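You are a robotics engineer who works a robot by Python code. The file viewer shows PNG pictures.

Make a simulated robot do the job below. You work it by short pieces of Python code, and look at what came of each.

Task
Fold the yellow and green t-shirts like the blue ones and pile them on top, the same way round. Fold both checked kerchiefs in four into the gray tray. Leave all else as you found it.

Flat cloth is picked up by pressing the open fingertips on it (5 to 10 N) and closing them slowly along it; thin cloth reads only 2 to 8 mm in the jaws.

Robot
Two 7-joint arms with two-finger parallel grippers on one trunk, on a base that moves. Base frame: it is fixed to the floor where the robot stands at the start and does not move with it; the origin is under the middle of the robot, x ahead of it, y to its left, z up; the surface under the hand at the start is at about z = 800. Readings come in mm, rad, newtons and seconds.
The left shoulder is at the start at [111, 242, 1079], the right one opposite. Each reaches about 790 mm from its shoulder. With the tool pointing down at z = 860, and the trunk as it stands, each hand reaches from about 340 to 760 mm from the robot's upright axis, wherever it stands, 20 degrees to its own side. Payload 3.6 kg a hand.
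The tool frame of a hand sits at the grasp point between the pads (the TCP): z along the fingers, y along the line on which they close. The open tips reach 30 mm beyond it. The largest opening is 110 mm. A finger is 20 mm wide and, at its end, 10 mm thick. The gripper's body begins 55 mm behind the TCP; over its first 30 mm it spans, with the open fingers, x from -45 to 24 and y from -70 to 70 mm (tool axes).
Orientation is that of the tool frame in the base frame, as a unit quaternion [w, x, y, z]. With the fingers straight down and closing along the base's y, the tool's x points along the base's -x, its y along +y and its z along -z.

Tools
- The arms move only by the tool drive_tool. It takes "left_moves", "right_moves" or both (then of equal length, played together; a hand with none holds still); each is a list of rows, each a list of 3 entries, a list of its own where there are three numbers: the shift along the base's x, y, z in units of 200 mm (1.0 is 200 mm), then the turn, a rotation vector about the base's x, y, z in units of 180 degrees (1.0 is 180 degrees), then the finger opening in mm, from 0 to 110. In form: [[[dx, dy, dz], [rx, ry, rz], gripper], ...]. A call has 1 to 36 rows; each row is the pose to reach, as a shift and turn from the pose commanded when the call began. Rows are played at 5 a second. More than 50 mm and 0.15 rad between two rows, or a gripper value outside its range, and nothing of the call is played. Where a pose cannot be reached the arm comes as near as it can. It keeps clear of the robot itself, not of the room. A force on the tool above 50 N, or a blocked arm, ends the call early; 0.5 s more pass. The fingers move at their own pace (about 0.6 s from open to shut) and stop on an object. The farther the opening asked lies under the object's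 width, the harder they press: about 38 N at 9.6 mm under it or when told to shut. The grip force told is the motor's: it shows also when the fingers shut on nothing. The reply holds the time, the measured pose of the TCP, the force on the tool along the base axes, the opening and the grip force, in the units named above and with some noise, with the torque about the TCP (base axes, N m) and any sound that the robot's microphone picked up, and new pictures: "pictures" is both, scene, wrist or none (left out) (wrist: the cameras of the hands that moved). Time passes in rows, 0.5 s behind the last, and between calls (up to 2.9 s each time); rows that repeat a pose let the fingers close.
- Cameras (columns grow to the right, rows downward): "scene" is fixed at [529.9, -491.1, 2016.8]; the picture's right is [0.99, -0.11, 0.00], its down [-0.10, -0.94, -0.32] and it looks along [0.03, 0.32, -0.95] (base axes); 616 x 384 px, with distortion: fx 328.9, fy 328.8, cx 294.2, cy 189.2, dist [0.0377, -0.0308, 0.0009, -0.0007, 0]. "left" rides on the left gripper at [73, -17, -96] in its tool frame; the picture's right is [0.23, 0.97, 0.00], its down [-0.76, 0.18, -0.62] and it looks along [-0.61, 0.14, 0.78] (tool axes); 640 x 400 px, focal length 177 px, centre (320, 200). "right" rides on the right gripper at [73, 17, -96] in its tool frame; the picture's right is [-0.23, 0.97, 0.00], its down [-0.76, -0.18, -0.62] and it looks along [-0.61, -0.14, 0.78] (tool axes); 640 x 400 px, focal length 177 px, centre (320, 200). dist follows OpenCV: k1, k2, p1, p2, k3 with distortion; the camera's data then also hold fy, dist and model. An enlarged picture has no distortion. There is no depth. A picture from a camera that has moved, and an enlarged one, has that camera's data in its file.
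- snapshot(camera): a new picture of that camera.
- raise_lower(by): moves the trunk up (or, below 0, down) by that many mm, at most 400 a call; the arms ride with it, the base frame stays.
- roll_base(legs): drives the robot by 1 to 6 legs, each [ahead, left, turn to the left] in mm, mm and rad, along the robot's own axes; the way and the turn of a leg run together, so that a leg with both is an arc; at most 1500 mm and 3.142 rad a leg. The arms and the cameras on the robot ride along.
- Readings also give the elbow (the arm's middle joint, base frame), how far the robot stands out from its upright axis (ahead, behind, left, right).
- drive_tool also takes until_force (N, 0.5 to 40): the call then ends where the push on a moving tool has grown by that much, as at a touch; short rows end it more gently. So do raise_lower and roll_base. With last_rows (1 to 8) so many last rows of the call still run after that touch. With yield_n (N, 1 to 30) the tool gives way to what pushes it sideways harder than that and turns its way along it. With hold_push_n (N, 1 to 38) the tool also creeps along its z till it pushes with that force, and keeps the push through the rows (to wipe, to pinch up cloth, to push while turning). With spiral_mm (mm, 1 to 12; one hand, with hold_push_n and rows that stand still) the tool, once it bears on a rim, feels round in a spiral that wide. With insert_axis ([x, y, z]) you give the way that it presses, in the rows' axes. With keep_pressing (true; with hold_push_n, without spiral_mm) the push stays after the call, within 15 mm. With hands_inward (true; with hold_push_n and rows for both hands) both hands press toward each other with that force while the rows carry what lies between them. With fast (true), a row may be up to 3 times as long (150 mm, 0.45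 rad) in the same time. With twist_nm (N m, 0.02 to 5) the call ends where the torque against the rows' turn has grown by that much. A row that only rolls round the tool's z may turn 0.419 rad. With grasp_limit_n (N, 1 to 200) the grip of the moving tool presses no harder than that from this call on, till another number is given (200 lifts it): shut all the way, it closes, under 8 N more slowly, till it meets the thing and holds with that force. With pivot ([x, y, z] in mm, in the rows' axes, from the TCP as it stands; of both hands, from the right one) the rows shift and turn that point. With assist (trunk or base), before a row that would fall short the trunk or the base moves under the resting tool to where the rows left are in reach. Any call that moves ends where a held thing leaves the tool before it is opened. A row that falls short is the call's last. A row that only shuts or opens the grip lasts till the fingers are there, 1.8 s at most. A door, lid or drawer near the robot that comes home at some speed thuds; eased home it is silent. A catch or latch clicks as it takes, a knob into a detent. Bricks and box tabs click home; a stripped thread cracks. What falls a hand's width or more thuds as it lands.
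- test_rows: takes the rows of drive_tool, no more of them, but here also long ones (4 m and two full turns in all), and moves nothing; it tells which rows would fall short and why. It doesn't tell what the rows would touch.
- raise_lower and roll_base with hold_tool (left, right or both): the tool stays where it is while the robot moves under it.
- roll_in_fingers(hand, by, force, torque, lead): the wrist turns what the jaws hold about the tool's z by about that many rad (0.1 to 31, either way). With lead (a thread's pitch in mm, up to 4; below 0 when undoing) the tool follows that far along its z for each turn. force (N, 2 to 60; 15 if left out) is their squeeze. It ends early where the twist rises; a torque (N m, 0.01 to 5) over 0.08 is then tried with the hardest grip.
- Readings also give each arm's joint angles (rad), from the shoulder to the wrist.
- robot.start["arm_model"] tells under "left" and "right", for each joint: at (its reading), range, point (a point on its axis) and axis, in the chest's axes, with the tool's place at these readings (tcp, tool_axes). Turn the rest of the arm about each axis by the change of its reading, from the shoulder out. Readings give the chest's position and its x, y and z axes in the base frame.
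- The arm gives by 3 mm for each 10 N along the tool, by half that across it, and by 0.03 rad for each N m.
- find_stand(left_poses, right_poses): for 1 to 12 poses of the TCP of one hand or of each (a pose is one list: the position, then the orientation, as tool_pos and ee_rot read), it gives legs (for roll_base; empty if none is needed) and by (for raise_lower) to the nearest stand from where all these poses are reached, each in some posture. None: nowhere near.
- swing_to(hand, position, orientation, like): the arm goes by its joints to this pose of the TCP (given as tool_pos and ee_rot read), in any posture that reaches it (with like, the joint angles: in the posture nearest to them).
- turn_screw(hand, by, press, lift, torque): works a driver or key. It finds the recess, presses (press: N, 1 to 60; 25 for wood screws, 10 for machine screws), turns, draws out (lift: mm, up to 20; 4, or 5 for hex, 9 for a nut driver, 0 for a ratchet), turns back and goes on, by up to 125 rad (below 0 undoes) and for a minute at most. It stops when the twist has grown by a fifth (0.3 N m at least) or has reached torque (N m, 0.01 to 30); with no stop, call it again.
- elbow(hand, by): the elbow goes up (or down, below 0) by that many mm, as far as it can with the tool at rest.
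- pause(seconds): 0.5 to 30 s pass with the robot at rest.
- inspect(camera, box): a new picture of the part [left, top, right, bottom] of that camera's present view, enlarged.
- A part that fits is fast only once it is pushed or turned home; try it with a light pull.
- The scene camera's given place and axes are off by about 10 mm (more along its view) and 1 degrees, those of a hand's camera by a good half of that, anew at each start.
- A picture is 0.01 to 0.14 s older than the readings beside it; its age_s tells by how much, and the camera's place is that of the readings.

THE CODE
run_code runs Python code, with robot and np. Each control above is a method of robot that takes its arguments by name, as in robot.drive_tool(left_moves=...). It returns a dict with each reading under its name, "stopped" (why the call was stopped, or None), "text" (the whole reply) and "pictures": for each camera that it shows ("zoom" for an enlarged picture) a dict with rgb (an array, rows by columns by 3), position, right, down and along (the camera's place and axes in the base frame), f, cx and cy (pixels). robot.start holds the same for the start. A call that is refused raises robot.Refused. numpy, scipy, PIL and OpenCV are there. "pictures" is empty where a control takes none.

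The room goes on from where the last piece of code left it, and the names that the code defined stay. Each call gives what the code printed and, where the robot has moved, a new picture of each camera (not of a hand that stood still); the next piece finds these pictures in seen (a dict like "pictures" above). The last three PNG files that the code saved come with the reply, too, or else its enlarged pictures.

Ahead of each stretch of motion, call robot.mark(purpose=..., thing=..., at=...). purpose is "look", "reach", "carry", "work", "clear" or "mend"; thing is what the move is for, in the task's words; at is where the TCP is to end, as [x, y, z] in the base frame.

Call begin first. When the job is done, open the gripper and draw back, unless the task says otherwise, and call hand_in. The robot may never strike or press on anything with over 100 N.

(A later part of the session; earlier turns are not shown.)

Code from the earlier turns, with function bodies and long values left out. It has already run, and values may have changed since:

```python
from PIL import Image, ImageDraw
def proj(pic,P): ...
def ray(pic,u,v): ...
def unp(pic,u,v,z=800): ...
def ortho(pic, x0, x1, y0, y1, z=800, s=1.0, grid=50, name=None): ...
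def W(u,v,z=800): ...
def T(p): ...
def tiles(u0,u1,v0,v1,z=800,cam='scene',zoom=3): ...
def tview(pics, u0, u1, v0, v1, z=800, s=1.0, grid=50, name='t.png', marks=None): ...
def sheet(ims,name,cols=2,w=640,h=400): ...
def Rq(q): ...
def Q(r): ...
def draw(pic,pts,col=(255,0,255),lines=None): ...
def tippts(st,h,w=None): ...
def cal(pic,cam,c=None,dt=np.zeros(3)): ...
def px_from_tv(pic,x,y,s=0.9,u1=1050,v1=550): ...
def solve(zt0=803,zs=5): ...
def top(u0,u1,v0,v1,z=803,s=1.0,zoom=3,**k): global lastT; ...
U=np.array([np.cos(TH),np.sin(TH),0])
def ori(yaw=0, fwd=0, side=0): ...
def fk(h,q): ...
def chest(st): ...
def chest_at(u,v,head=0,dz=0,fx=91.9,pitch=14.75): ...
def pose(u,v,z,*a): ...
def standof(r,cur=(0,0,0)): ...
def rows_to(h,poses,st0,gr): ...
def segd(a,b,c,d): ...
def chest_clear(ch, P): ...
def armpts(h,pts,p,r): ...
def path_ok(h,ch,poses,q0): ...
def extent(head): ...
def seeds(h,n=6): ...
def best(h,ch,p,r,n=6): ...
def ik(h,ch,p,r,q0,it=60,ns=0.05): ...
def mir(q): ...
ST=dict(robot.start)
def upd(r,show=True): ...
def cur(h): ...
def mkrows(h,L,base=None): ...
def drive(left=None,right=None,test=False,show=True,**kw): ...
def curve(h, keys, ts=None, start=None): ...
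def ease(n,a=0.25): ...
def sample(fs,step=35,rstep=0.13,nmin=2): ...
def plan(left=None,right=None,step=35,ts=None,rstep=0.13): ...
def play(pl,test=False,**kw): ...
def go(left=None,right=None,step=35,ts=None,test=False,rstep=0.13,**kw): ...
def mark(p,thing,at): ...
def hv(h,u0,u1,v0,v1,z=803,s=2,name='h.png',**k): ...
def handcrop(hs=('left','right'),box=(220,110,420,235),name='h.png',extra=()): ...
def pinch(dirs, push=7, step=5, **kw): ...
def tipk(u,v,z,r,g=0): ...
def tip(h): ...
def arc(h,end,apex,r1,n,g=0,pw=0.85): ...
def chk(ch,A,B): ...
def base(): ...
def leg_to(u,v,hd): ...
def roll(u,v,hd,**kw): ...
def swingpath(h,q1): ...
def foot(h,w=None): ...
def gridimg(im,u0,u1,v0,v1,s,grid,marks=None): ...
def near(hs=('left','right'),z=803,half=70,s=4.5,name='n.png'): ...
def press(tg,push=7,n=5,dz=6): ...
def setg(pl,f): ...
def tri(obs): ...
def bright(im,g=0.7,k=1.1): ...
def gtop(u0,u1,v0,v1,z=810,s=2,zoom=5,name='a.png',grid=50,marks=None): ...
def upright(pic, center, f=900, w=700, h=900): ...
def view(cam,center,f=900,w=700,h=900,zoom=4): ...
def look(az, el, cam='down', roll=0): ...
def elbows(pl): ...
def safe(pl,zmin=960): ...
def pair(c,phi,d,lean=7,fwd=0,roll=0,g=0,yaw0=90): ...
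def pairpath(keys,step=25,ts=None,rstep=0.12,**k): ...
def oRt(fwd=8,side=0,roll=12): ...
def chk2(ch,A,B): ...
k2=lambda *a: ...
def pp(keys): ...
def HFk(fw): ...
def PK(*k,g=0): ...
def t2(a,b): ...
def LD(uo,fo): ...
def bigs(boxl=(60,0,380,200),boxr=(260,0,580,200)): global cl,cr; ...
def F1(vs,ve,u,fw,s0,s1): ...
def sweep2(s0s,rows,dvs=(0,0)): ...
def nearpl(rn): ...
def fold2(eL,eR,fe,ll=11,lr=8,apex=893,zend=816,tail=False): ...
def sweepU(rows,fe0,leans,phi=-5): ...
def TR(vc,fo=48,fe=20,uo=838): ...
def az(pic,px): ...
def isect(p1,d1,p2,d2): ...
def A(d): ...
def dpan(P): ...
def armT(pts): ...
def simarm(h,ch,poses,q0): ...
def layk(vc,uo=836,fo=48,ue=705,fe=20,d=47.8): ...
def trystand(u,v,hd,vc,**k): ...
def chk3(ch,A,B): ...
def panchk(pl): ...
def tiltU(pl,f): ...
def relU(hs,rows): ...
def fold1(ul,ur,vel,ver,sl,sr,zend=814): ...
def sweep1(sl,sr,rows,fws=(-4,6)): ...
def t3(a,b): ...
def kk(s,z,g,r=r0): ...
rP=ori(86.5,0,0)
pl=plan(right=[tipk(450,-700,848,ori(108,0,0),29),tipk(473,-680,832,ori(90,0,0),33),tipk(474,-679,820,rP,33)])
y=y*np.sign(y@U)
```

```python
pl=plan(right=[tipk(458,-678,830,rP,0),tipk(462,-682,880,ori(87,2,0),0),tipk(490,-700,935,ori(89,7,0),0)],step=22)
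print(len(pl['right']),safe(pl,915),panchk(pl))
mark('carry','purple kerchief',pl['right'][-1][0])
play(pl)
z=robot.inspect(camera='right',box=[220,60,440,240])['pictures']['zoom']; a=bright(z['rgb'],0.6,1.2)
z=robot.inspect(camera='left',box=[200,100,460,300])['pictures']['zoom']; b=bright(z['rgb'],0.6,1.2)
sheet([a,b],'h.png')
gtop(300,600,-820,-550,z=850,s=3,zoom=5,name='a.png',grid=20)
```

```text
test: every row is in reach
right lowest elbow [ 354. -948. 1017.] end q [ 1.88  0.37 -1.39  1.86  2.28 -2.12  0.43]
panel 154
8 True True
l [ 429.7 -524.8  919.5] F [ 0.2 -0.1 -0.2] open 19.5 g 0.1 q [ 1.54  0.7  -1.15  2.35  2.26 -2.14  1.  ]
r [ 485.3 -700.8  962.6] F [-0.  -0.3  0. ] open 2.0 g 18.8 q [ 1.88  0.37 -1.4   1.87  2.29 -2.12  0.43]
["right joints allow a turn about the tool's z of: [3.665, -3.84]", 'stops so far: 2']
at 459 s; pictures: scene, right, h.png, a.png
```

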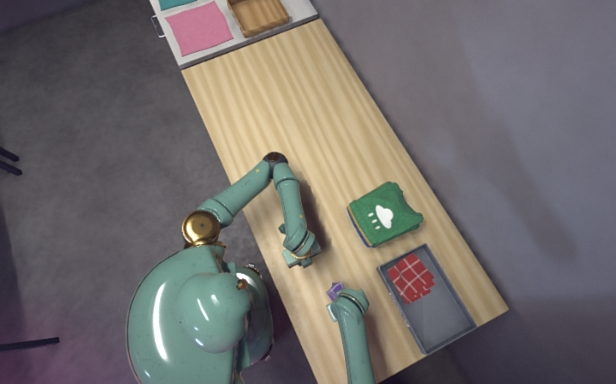

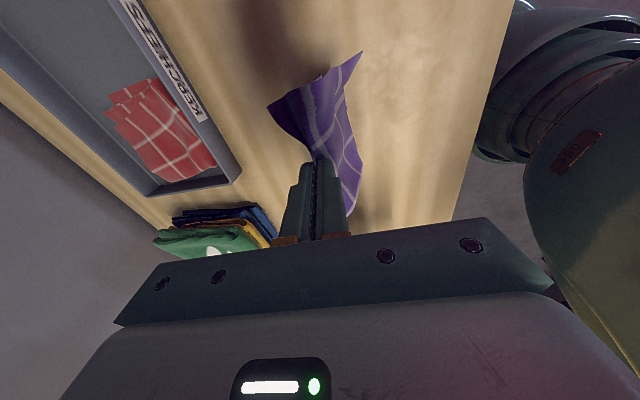

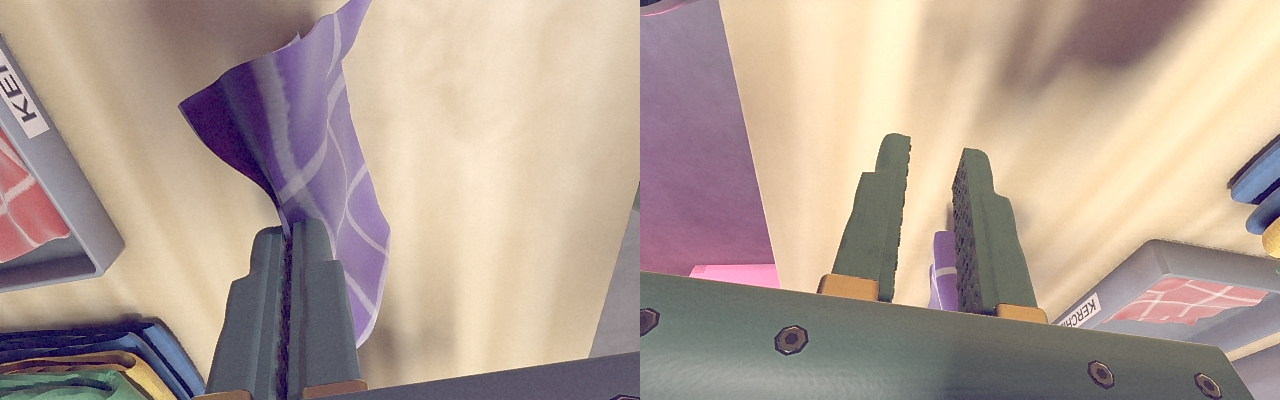

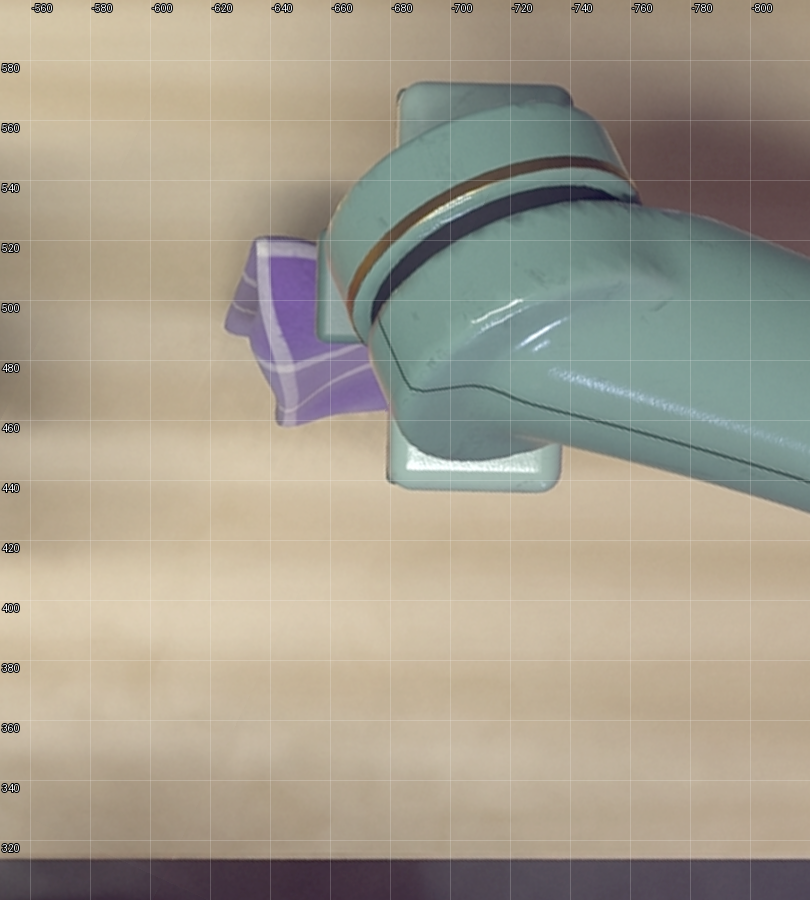

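```python
pl=plan(right=[tipk(580,-770,965,ori(90,18,0),0),tipk(730,-862,972,ori(90,37,0),0),tipk(818,-877,950,ori(90,47,0),0)],step=30)
print(len(pl['right']),safe(pl,915),panchk(pl))
```

```text
test: every row is in reach
right lowest elbow [ 357. -950. 1039.] end q [ 1.66  0.17 -0.96  0.73  1.16 -1.19 -1.01]
panel 121
15 True True
at 460 s; pictures: scene
```

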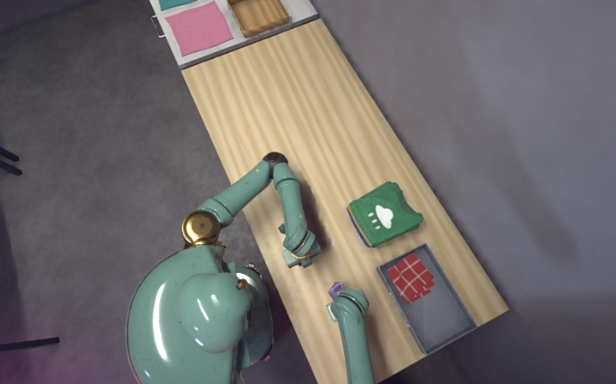

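```python
mark('carry','purple kerchief',pl['right'][-1][0])
play(pl)
pR=cal(robot.inspect(camera='right',box=[200,20,480,220])['pictures']['zoom'],'right'); a=bright(pR['rgb'],0.6,1.2)
Image.fromarray(a).resize((a.shape[1]*2,a.shape[0]*2),Image.LANCZOS).save('h.png')
pS=cal(robot.inspect(camera='scene',box=[400,270,500,345])['pictures']['zoom'],'scene'); a=bright(pS['rgb'],0.7,1.1)
Image.fromarray(a).resize((a.shape[1]*2,a.shape[0]*2),Image.LANCZOS).save('s.png')
```

```text
l [ 429.7 -524.9  919.4] F [0.3 0.1 0. ] open 19.5 g 0.0 q [ 1.54  0.7  -1.15  2.35  2.26 -2.14  1.  ]
r [ 796.1 -877.1  969.7] F [-0.1  0.1  0.1] open 2.0 g 18.5 q [ 1.67  0.18 -0.98  0.74  1.18 -1.18 -1.  ]
["right joints allow a turn about the tool's z of: [4.189, -1.92]", 'stops so far: 2']
at 464 s; pictures: scene, right, h.png, s.png
```

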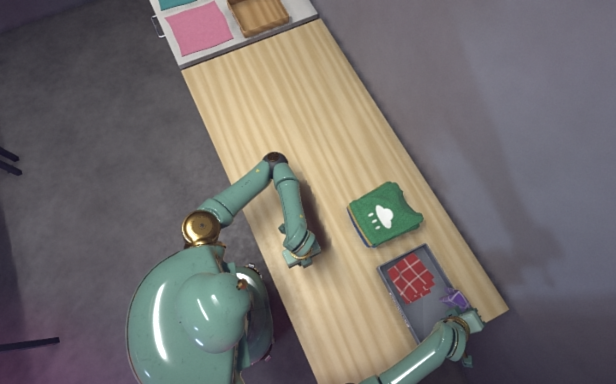

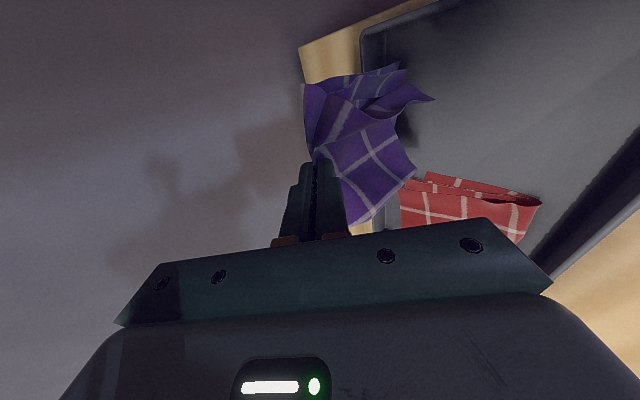

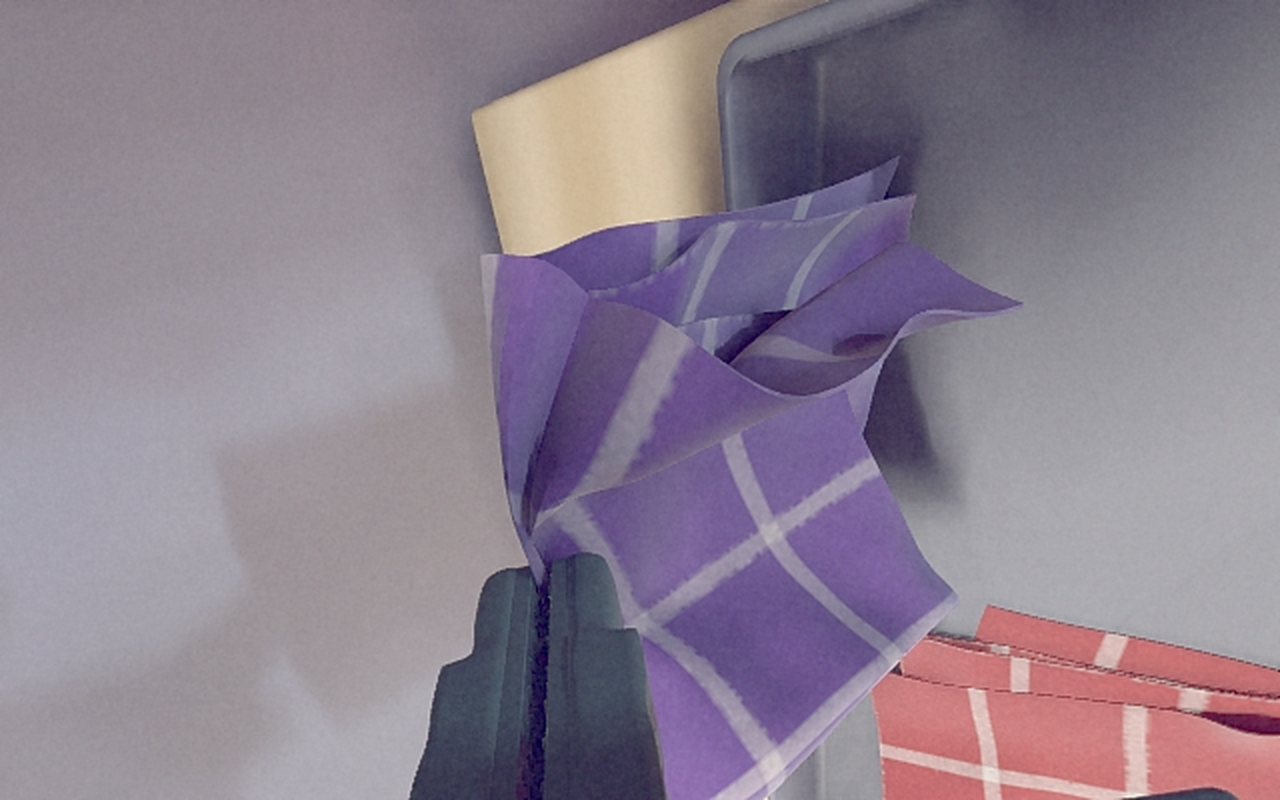

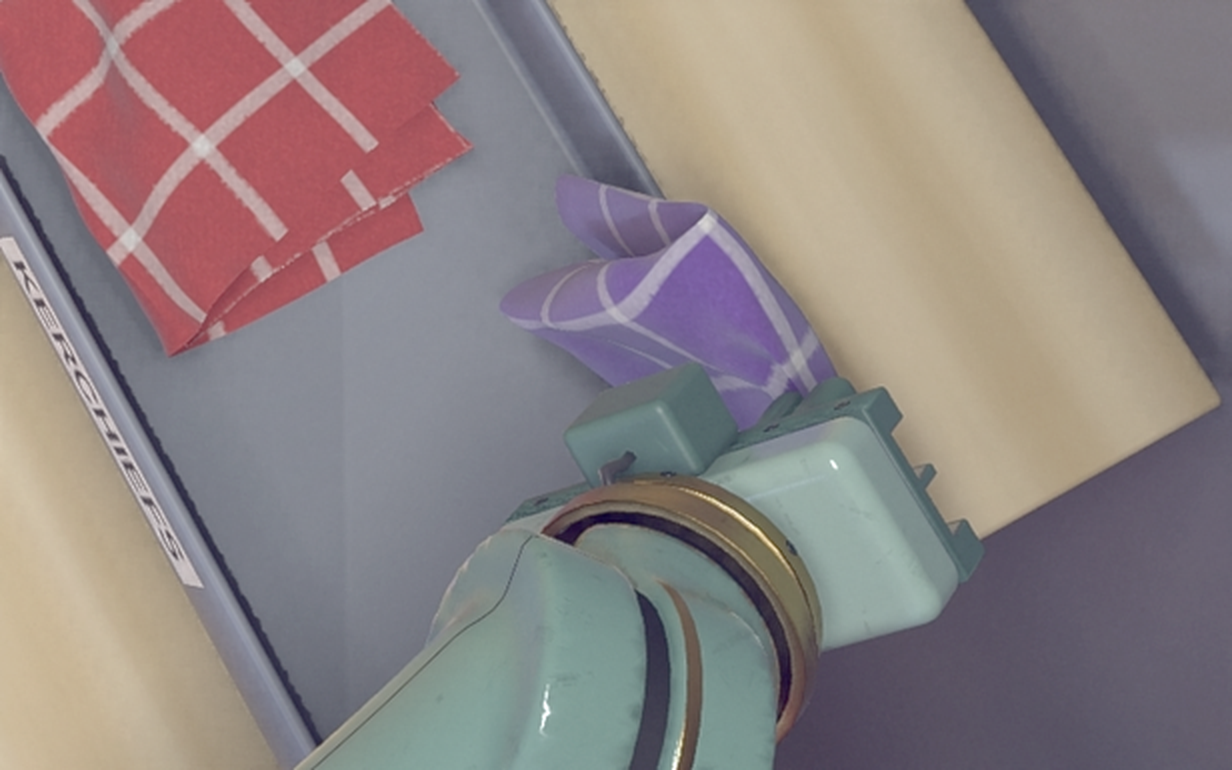

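```python
t=tip('right'); Pt=W(*t)
def onsphere(pic,px,r):
    d=ray(pic,*px); d=d/np.linalg.norm(d); o=np.array(pic['position'])-Pt; b=o@d; c=o@o-r*r; s=-b+np.sqrt(max(b*b-c,0)); return T(np.array(pic['position'])+s*d).round()
for n,px,r in [('bottom',(898,157),128),('third',(914,196),124),('top',(1021,303),108),('left near',(955,598),122),('fold right',(485,257),62)]:
    print(n,onsphere(pR,np.array(px)/2,r))
print(tri([(pR,np.array((955,598))/2),(pS,np.array((503,305))/2)]))
for u,z,f in [(880,975,60),(890,960,66),(900,950,70),(890,900,66),(870,880,62)]:
    pl=plan(right=[tipk((t[0]+u)/2,-877,975,ori(90,(47+f)/2,0),0),tipk(u,-877,z,ori(90,f,0),0)],step=30)
    print(u,z,f,safe(pl,915),panchk(pl))
```

```text
bottom [ 813. -927.  832.]
third [ 808. -920.  833.]
top [ 776. -903.  853.]
left near [ 786. -828.  842.]
fold right [ 834. -934.  932.]
(array([ 788.991, -824.943,  837.713]), [array([-3.1, -0.1]), array([-2.2,  1. ])])
test: right hand would fall short: row 3 (row 3: the arm is stretched; short by 17.0 mm and 0.052 rad; the last pose is in reach with the trunk moved by -50.0 mm; with assist the robot looks for a place from which the rows are in reach)
right lowest elbow [ 381. -894. 1061.] end q [ 1.8   0.05 -1.51  0.36  1.53 -0.63 -1.26]
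panel 160
880 975 60 False True
test: right hand would fall short: row 3 (row 3: the arm is stretched; short by 21.0 mm and 0.087 rad; the last pose is in reach with the trunk moved by -150.0 mm; with assist the robot looks for a place from which the rows are in reach)
right lowest elbow [ 380. -897. 1056.] end q [ 1.79  0.05 -1.75  0.34  1.65 -0.38 -1.28]
panel 158
890 960 66 False True
test: right hand would fall short: row 3, 4 (row 3: the arm is stretched; short by 8.0 mm and 0.035 rad; the last pose is in reach with the trunk moved by -150.0 mm; with assist the robot looks for a place from which the rows are in reach)
right lowest elbow [ 389. -853. 1045.] end q [ 1.72 -0.08 -1.52  0.09  1.79 -0.29 -1.71]
panel 154
900 950 70 False True
test: right hand would fall short: row 6, 7, 8 (row 6: the arm is stretched; short by 21.0 mm and 0.035 rad; the last pose is in reach with the trunk moved by -150.0 mm; with assist the robot looks for a place from which the rows are in reach)
right lowest elbow [ 386. -853. 1027.] end q [ 1.66 -0.08 -1.57  0.08  1.83 -0.3  -1.72]
panel 151
890 900 66 False True
test: right hand would fall short: row 8, 9 (row 8: the arm is stretched; short by 8.0 mm and 0.0 rad; the last pose is in reach with the trunk moved by -100.0 mm; with assist the robot looks for a place from which the rows are in reach)
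right lowest elbow [ 387. -847. 1027.] end q [ 1.62 -0.05 -0.98  0.17  1.15 -0.43 -1.56]
panel 151
870 880 62 False True
at 465 s; pictures: scene
```

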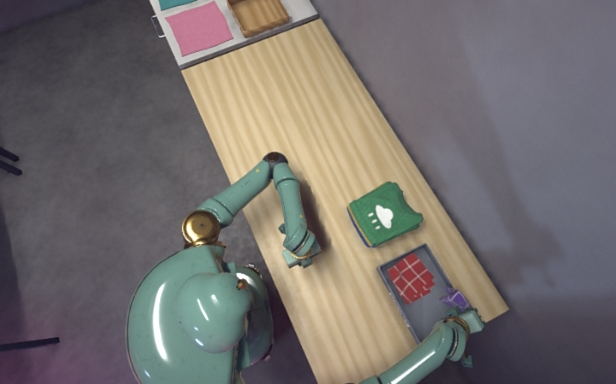

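```python
keys=[tipk(846,-878,946,ori(90,54,0),0),tipk(857,-878,928,ori(90,58,0),0),tipk(842,-878,913,ori(90,57,0),0),tipk(815,-878,904,ori(90,54,0),0),tipk(790,-878,894,ori(90,49,0),0)]
plA=plan(right=keys,step=14)
print(len(plA['right']),safe(plA,915),panchk(plA))
keys2=keys+[tipk(765,-878,878,ori(90,42,0),0),tipk(742,-878,857,ori(90,33,0),0),tipk(725,-878,836,ori(90,25,0),0),tipk(714,-878,821,ori(90,20,0),0)]
plB=plan(right=keys2,step=14)
print(len(plB['right']),safe(plB,915),panchk(plB))
print([T(p+r.apply([0,0,30])).round()[[0,2]].tolist() for p,r,g in plB['right']])
```

```text
test: every row is in reach
right lowest elbow [ 347. -951.  996.] end q [ 1.5   0.33 -1.03  1.04  1.06 -1.13 -0.84]
panel 124
13 True True
Traceback (most recent call last):
  File "code201", line 6, in <module>
    plB=plan(right=keys2,step=14)
  File "code15", line 52, in plan
    out=sample([curve(h,k,ts) for h,k in hs],step,rstep); return {h:o for (h,_),o in zip(hs,out)}
  File "code15", line 45, in sample
    ss=ease(n); out=[[f(s) for s in ss] for f in fs]; ok=True
                      ~^^^
  File "code15", line 40, in <lambda>
    return lambda s:(fp(s),sl(float(np.clip(s,0,1))),float(np.interp(s,ts,G)))
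                           ~~^^^^^^^^^^^^^^^^^^^^^^^
ValueError: Interpolation times must be within the range [0.0, 0.9999999999999998], both inclusive.
at 465 s; pictures: scene
```

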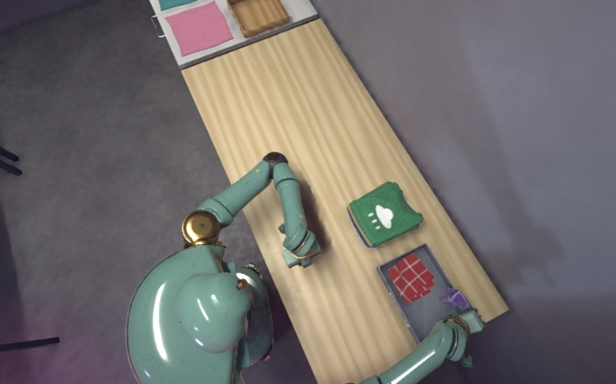

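```python
_curve0=curve
def curve(h,k,ts=None):
    f=_curve0(h,k,ts); return lambda s:f(min(s,1-1e-12))
mark('carry','purple kerchief',keys2[-1][0])
play(plA)
pR=cal(robot.inspect(camera='right',box=[220,20,500,220])['pictures']['zoom'],'right'); a=bright(pR['rgb'],0.6,1.2)
Image.fromarray(a).resize((a.shape[1]*2,a.shape[0]*2),Image.LANCZOS).save('h.png')
pS=cal(robot.inspect(camera='scene',box=[400,270,500,345])['pictures']['zoom'],'scene'); a=bright(pS['rgb'],0.7,1.1)
Image.fromarray(a).resize((a.shape[1]*2,a.shape[0]*2),Image.LANCZOS).save('s.png')
```

```text
l [ 429.7 -524.9  919.5] F [0.2 0.3 0.1] open 19.5 g 0.0 q [ 1.54  0.7  -1.15  2.35  2.26 -2.14  1.  ]
r [ 767.4 -877.7  913.6] F [ 0.2 -0.2  0.2] open 2.0 g 18.1 q [ 1.49  0.32 -1.    1.05  1.05 -1.14 -0.84]
["right joints allow a turn about the tool's z of: [4.712, -2.269]", 'stops so far: 2']
at 468 s; pictures: scene, right, h.png, s.png
```

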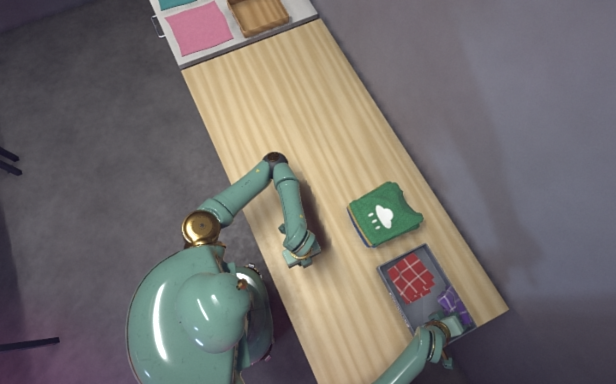

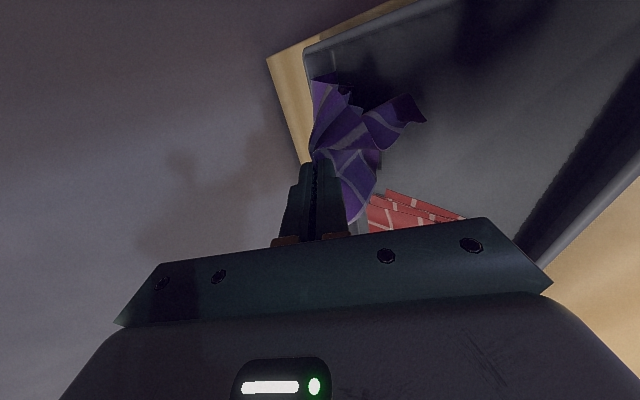

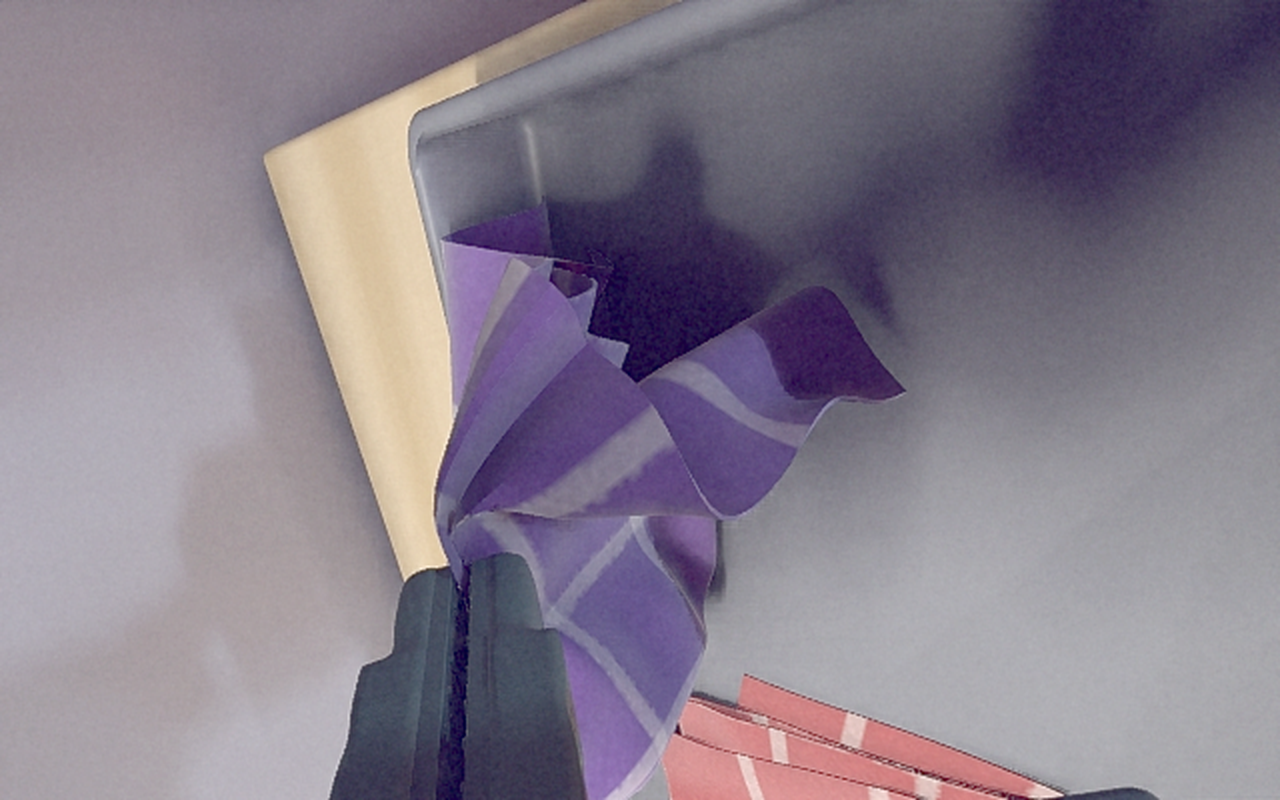

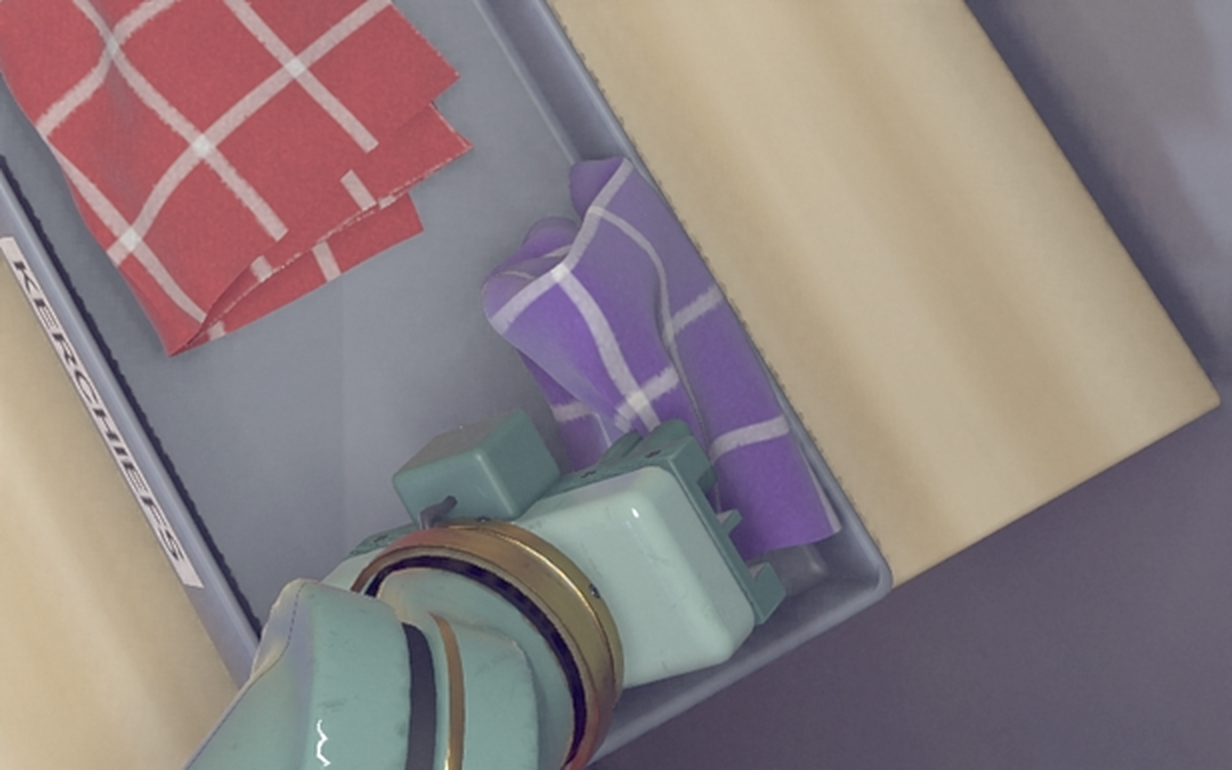

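```python
for f in (22,27,32,36):
    keys=[tipk(778,-878,935,ori(90,44,0),0),tipk(715,-878,972,ori(90,30,0),0),tipk(650,-878,968,ori(90,14,0),0),tipk(636,-878,938,ori(90,8,0),0),tipk(680,-878,916,ori(90,12,0),0),tipk(724,-878,893,ori(90,f*0.6+3,0),0),tipk(760,-878,863,ori(90,f*0.85,0),0),tipk(781,-878,838,ori(90,f*0.95,0),0),tipk(792,-878,821,ori(90,f,0),0),tipk(825,-878,815,ori(90,f+10,0),0)]
    pl=plan(right=keys,step=22)
    print(f,len(pl['right']),safe(pl,915),panchk(pl))
```

```text
test: right hand would fall short: row 24, 25, 26, 27, 28, 29, 30, 31, 32, 33 (row 24: the arm is stretched; short by 10.0 mm and 0.0 rad; the last pose is in reach with the trunk moved by -100.0 mm; with assist the robot looks for a place from which the rows are in reach)
right lowest elbow [ 348. -949.  998.] end q [ 1.66 -0.1  -0.82  0.08  1.06 -1.02 -1.37]
panel 110
22 33 False True
test: right hand would fall short: row 25, 26, 27, 28, 29, 30, 31, 32 (row 25: the arm is stretched; short by 10.0 mm and 0.017 rad; the last pose is in reach with the trunk moved by -150.0 mm; with assist the robot looks for a place from which the rows are in reach)
right lowest elbow [ 348. -949.  998.] end q [ 1.61  0.04 -1.25  0.36  1.38 -0.97 -1.21]
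panel 110
27 32 False True
test: right hand would fall short: row 29, 30, 31, 32, 33 (row 29: the arm is stretched; short by 10.0 mm and 0.052 rad; the last pose is in reach with the trunk moved by -100.0 mm; with assist the robot looks for a place from which the rows are in reach)
right lowest elbow [ 348. -949.  998.] end q [ 1.64 -0.09 -1.36  0.06  1.62 -0.78 -1.49]
panel 110
32 33 False True
test: every row is in reach
right lowest elbow [ 348. -949.  998.] end q [ 1.55  0.04 -1.02  0.36  1.14 -0.8  -1.3 ]
panel 110
36 34 True True
at 469 s; pictures: scene
```

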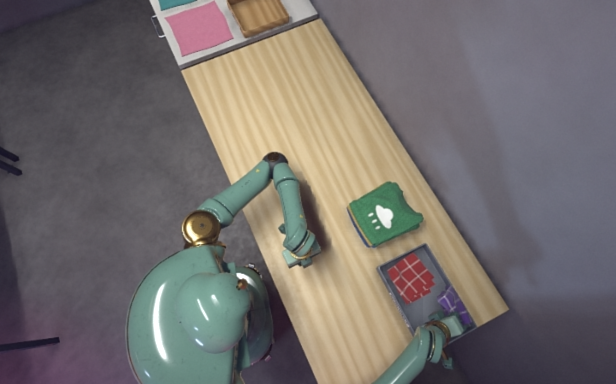

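```python
f=36
keys=[tipk(778,-878,935,ori(90,44,0),0),tipk(715,-878,972,ori(90,30,0),0),tipk(650,-878,968,ori(90,14,0),0),tipk(636,-878,938,ori(90,8,0),0),tipk(675,-878,915,ori(90,13,0),0),tipk(718,-878,893,ori(90,22,0),0)]
pl=plan(right=keys,step=24)
print(len(pl['right']),safe(pl,915),panchk(pl))
mark('mend','purple kerchief',pl['right'][-1][0])
play(pl)
pR=cal(robot.inspect(camera='right',box=[240,20,520,220])['pictures']['zoom'],'right'); a=bright(pR['rgb'],0.6,1.2)
Image.fromarray(a).resize((a.shape[1]*2,a.shape[0]*2),Image.LANCZOS).save('h.png')
pS=cal(robot.inspect(camera='scene',box=[385,285,485,360])['pictures']['zoom'],'scene'); a=bright(pS['rgb'],0.7,1.1)
Image.fromarray(a).resize((a.shape[1]*2,a.shape[0]*2),Image.LANCZOS).save('s.png')
```

```text
test: every row is in reach
right lowest elbow [ 349. -949.  999.] end q [ 1.61  0.28 -0.99  0.95  1.52 -1.8  -0.71]
panel 110
20 True True
l [ 429.7 -524.9  919.5] F [0.1 0.4 0. ] open 19.5 g 0.2 q [ 1.53  0.7  -1.15  2.35  2.26 -2.14  1.  ]
r [ 706.8 -878.   920.6] F [ 0.  -0.2  0.3] open 2.0 g 18.5 q [ 1.63  0.29 -1.03  0.95  1.56 -1.77 -0.72]
["right joints allow a turn about the tool's z of: [3.665, -2.269]", 'stops so far: 2']
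at 474 s; pictures: scene, right, h.png, s.png
```

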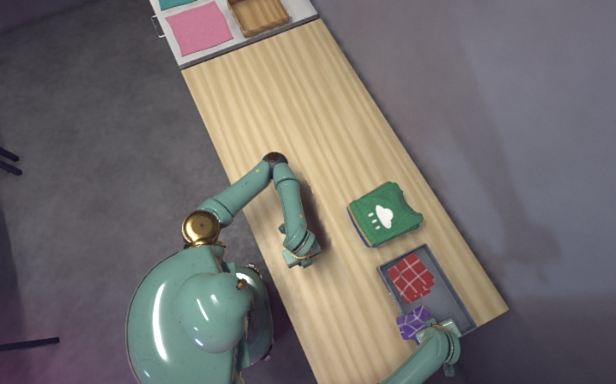

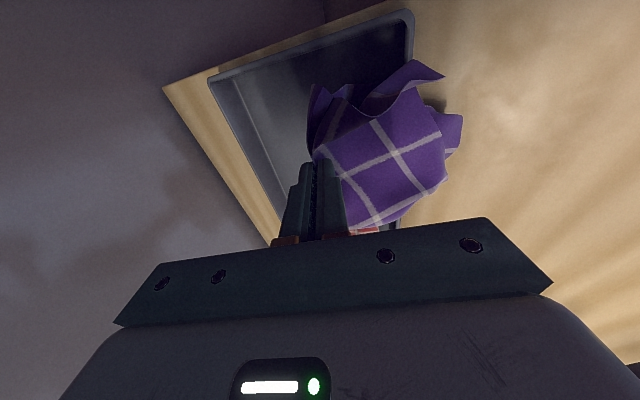

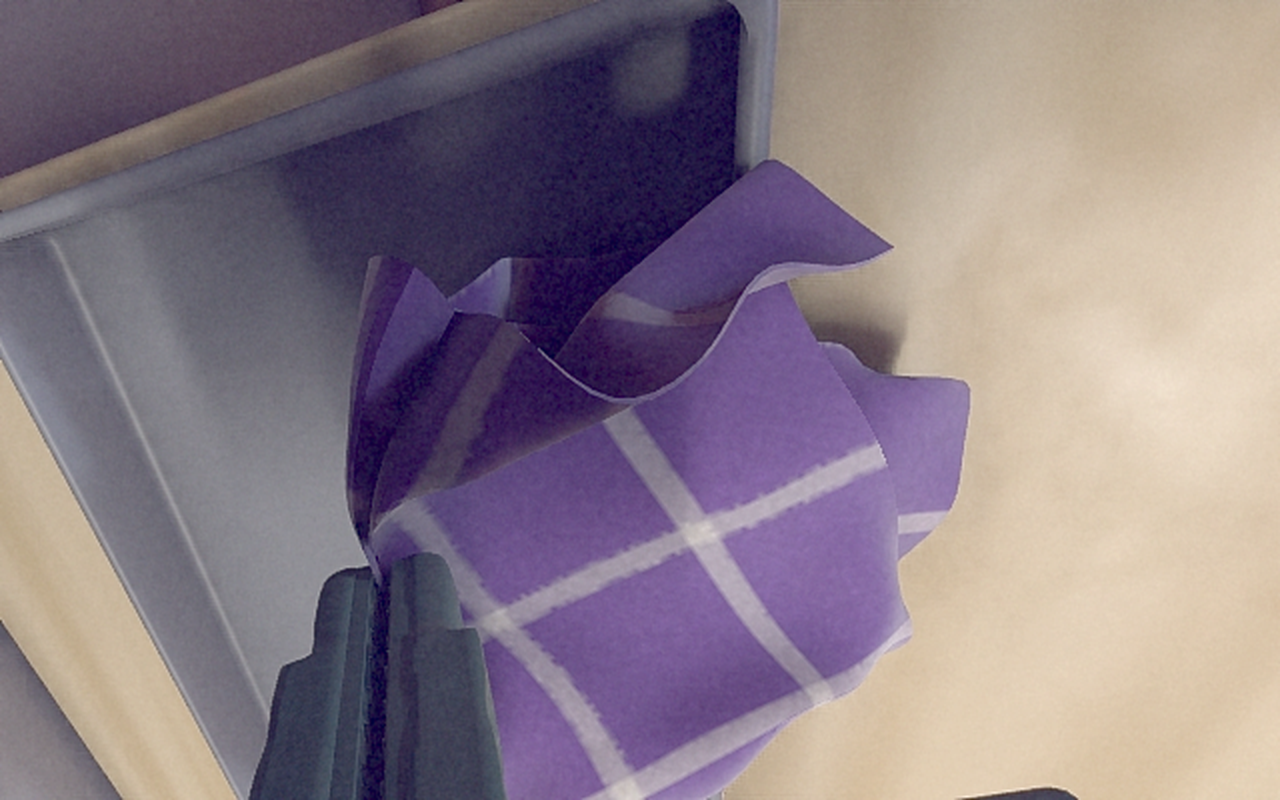

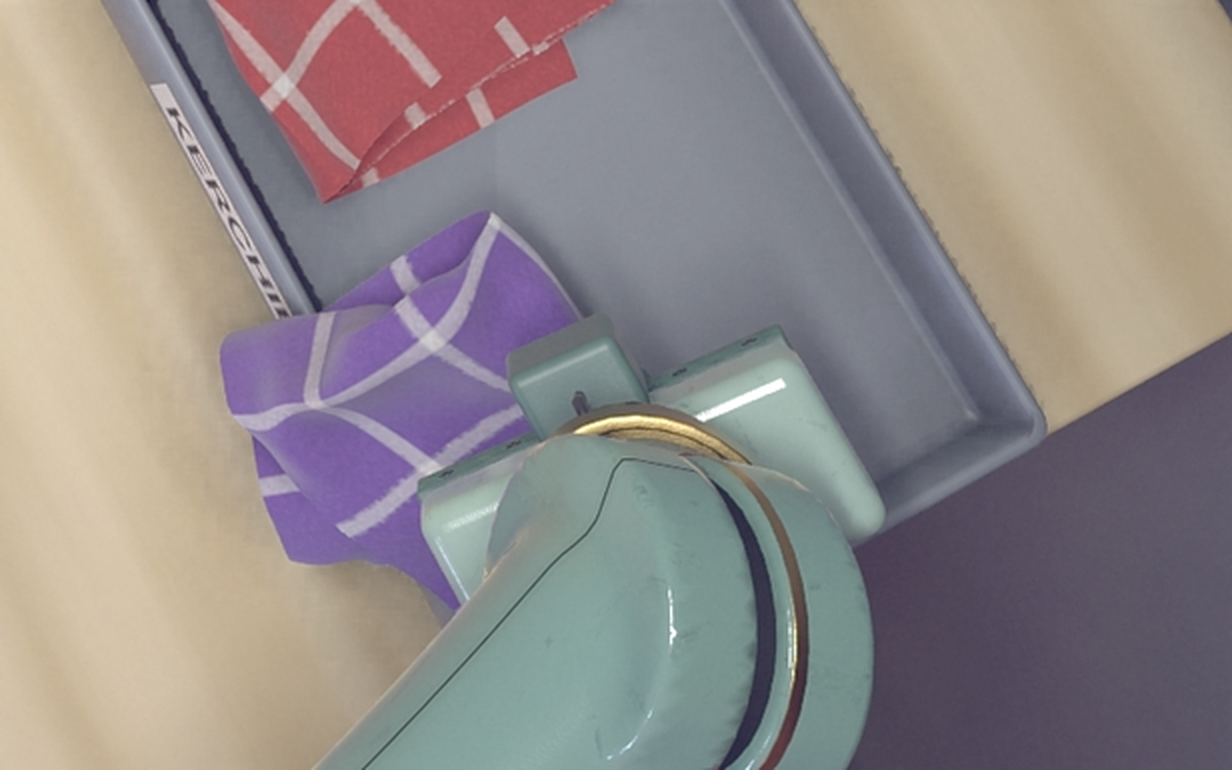

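```python
keys=[tipk(752,-878,868,ori(90,29,0),0),tipk(776,-878,845,ori(90,34,0),0),tipk(794,-878,822,ori(90,37,0),0)]
pl=plan(right=keys,step=14)
print(len(pl['right']),safe(pl,915),panchk(pl))
mark('carry','purple kerchief',pl['right'][-1][0])
play(pl)
def views(bh=(240,20,560,250),bs=(385,275,485,350)):
    global pR,pS
    pR=cal(robot.inspect(camera='right',box=list(bh))['pictures']['zoom'],'right'); a=bright(pR['rgb'],0.6,1.2)
    Image.fromarray(a).resize((a.shape[1]*2,a.shape[0]*2),Image.LANCZOS).save('h.png')
    pS=cal(robot.inspect(camera='scene',box=list(bs))['pictures']['zoom'],'scene'); a=bright(pS['rgb'],0.7,1.1)
    Image.fromarray(a).resize((a.shape[1]*2,a.shape[0]*2),Image.LANCZOS).save('s.png')
views()
```

```text
test: every row is in reach
right lowest elbow [ 373. -895. 1008.] end q [ 1.55  0.13 -1.05  0.58  1.22 -1.11 -1.09]
panel 129
9 True True
l [ 429.6 -525.   919.5] F [0.1 0.3 0.1] open 19.5 g 0.1 q [ 1.54  0.7  -1.15  2.35  2.26 -2.14  1.  ]
r [ 776.1 -878.5  845.8] F [ 0.3 -0.2  0.2] open 2.0 g 18.3 q [ 1.55  0.13 -1.04  0.58  1.21 -1.12 -1.09]
["right joints allow a turn about the tool's z of: [4.189, -1.92]", 'stops so far: 2']
at 476 s; pictures: scene, right, h.png, s.png
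```

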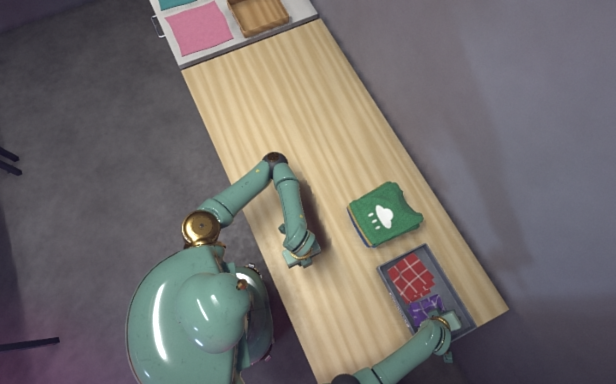

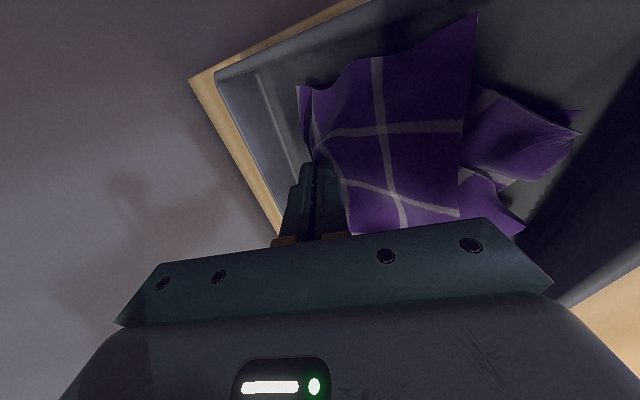

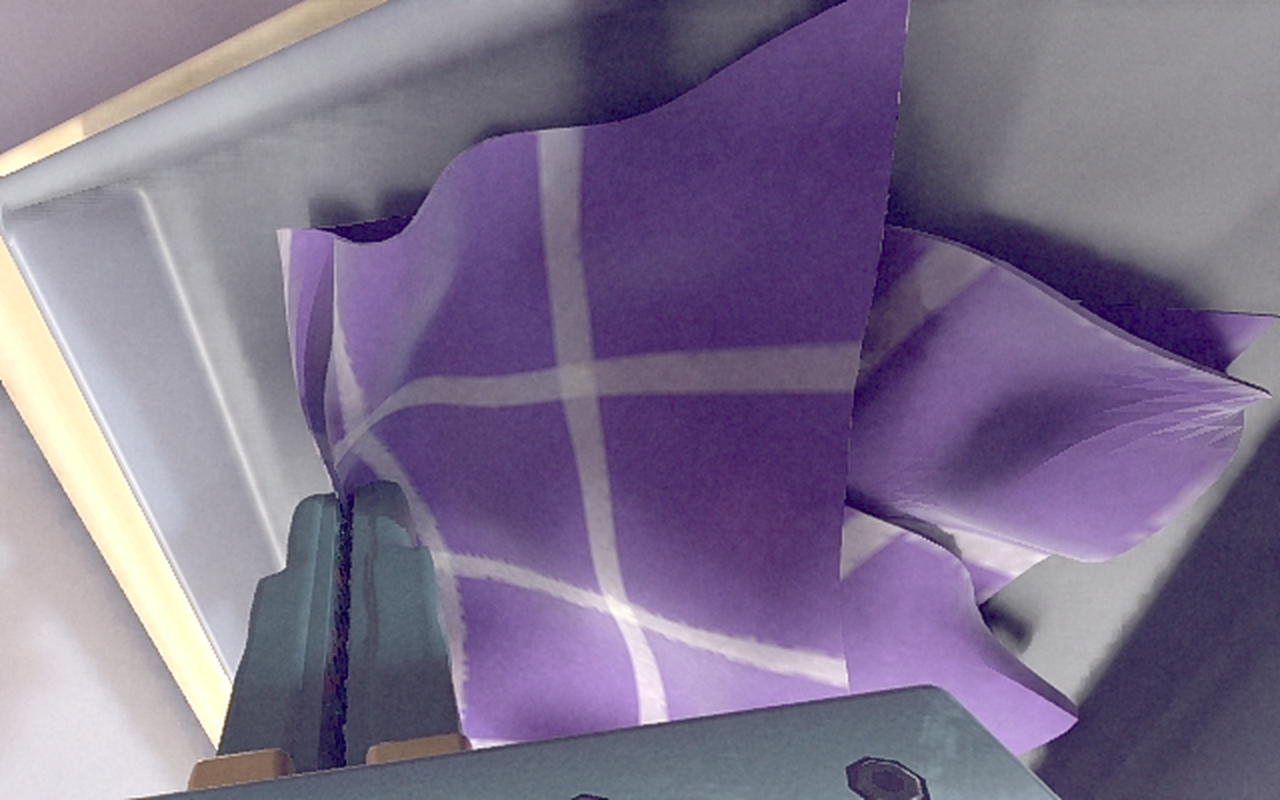

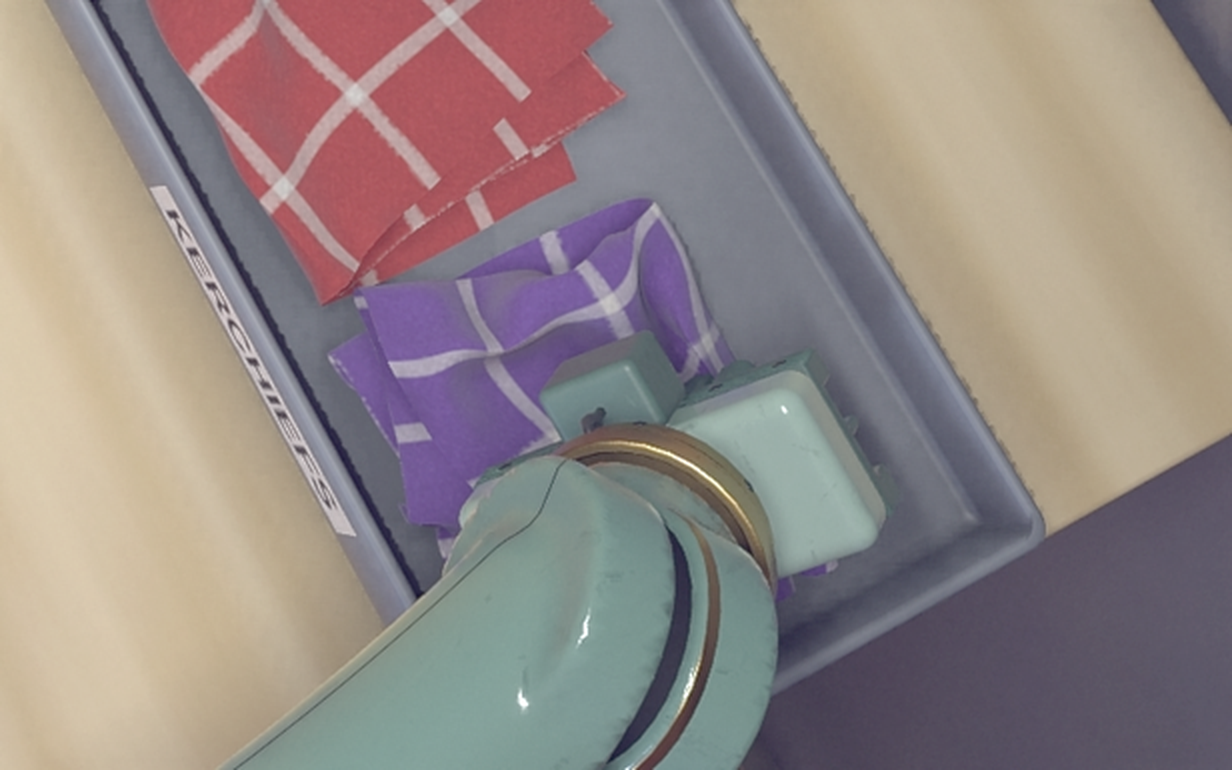

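```python
def trayview(z=808,b=(650,860,-970,-770),s=4.5,name='n.png',h='right'):
    base_=cal(robot.snapshot(camera=h)['pictures'][h],h)
    pics=[base_]+[cal(robot.inspect(camera=h,box=bx)['pictures']['zoom'],h) for bx in ([0,0,320,200],[320,0,640,200],[160,0,480,200],[160,100,480,300])]
    Image.fromarray(gridimg(bright(tview(pics,*b,z,s,name=None),0.55,1.15),*b,s,20,foot(h))).save(name)
trayview()
gtop(630,900,-990,-700,z=808,s=3.4,zoom=6,name='c.png',grid=20)
```

```text
at 476 s; pictures: n.png, c.png
```

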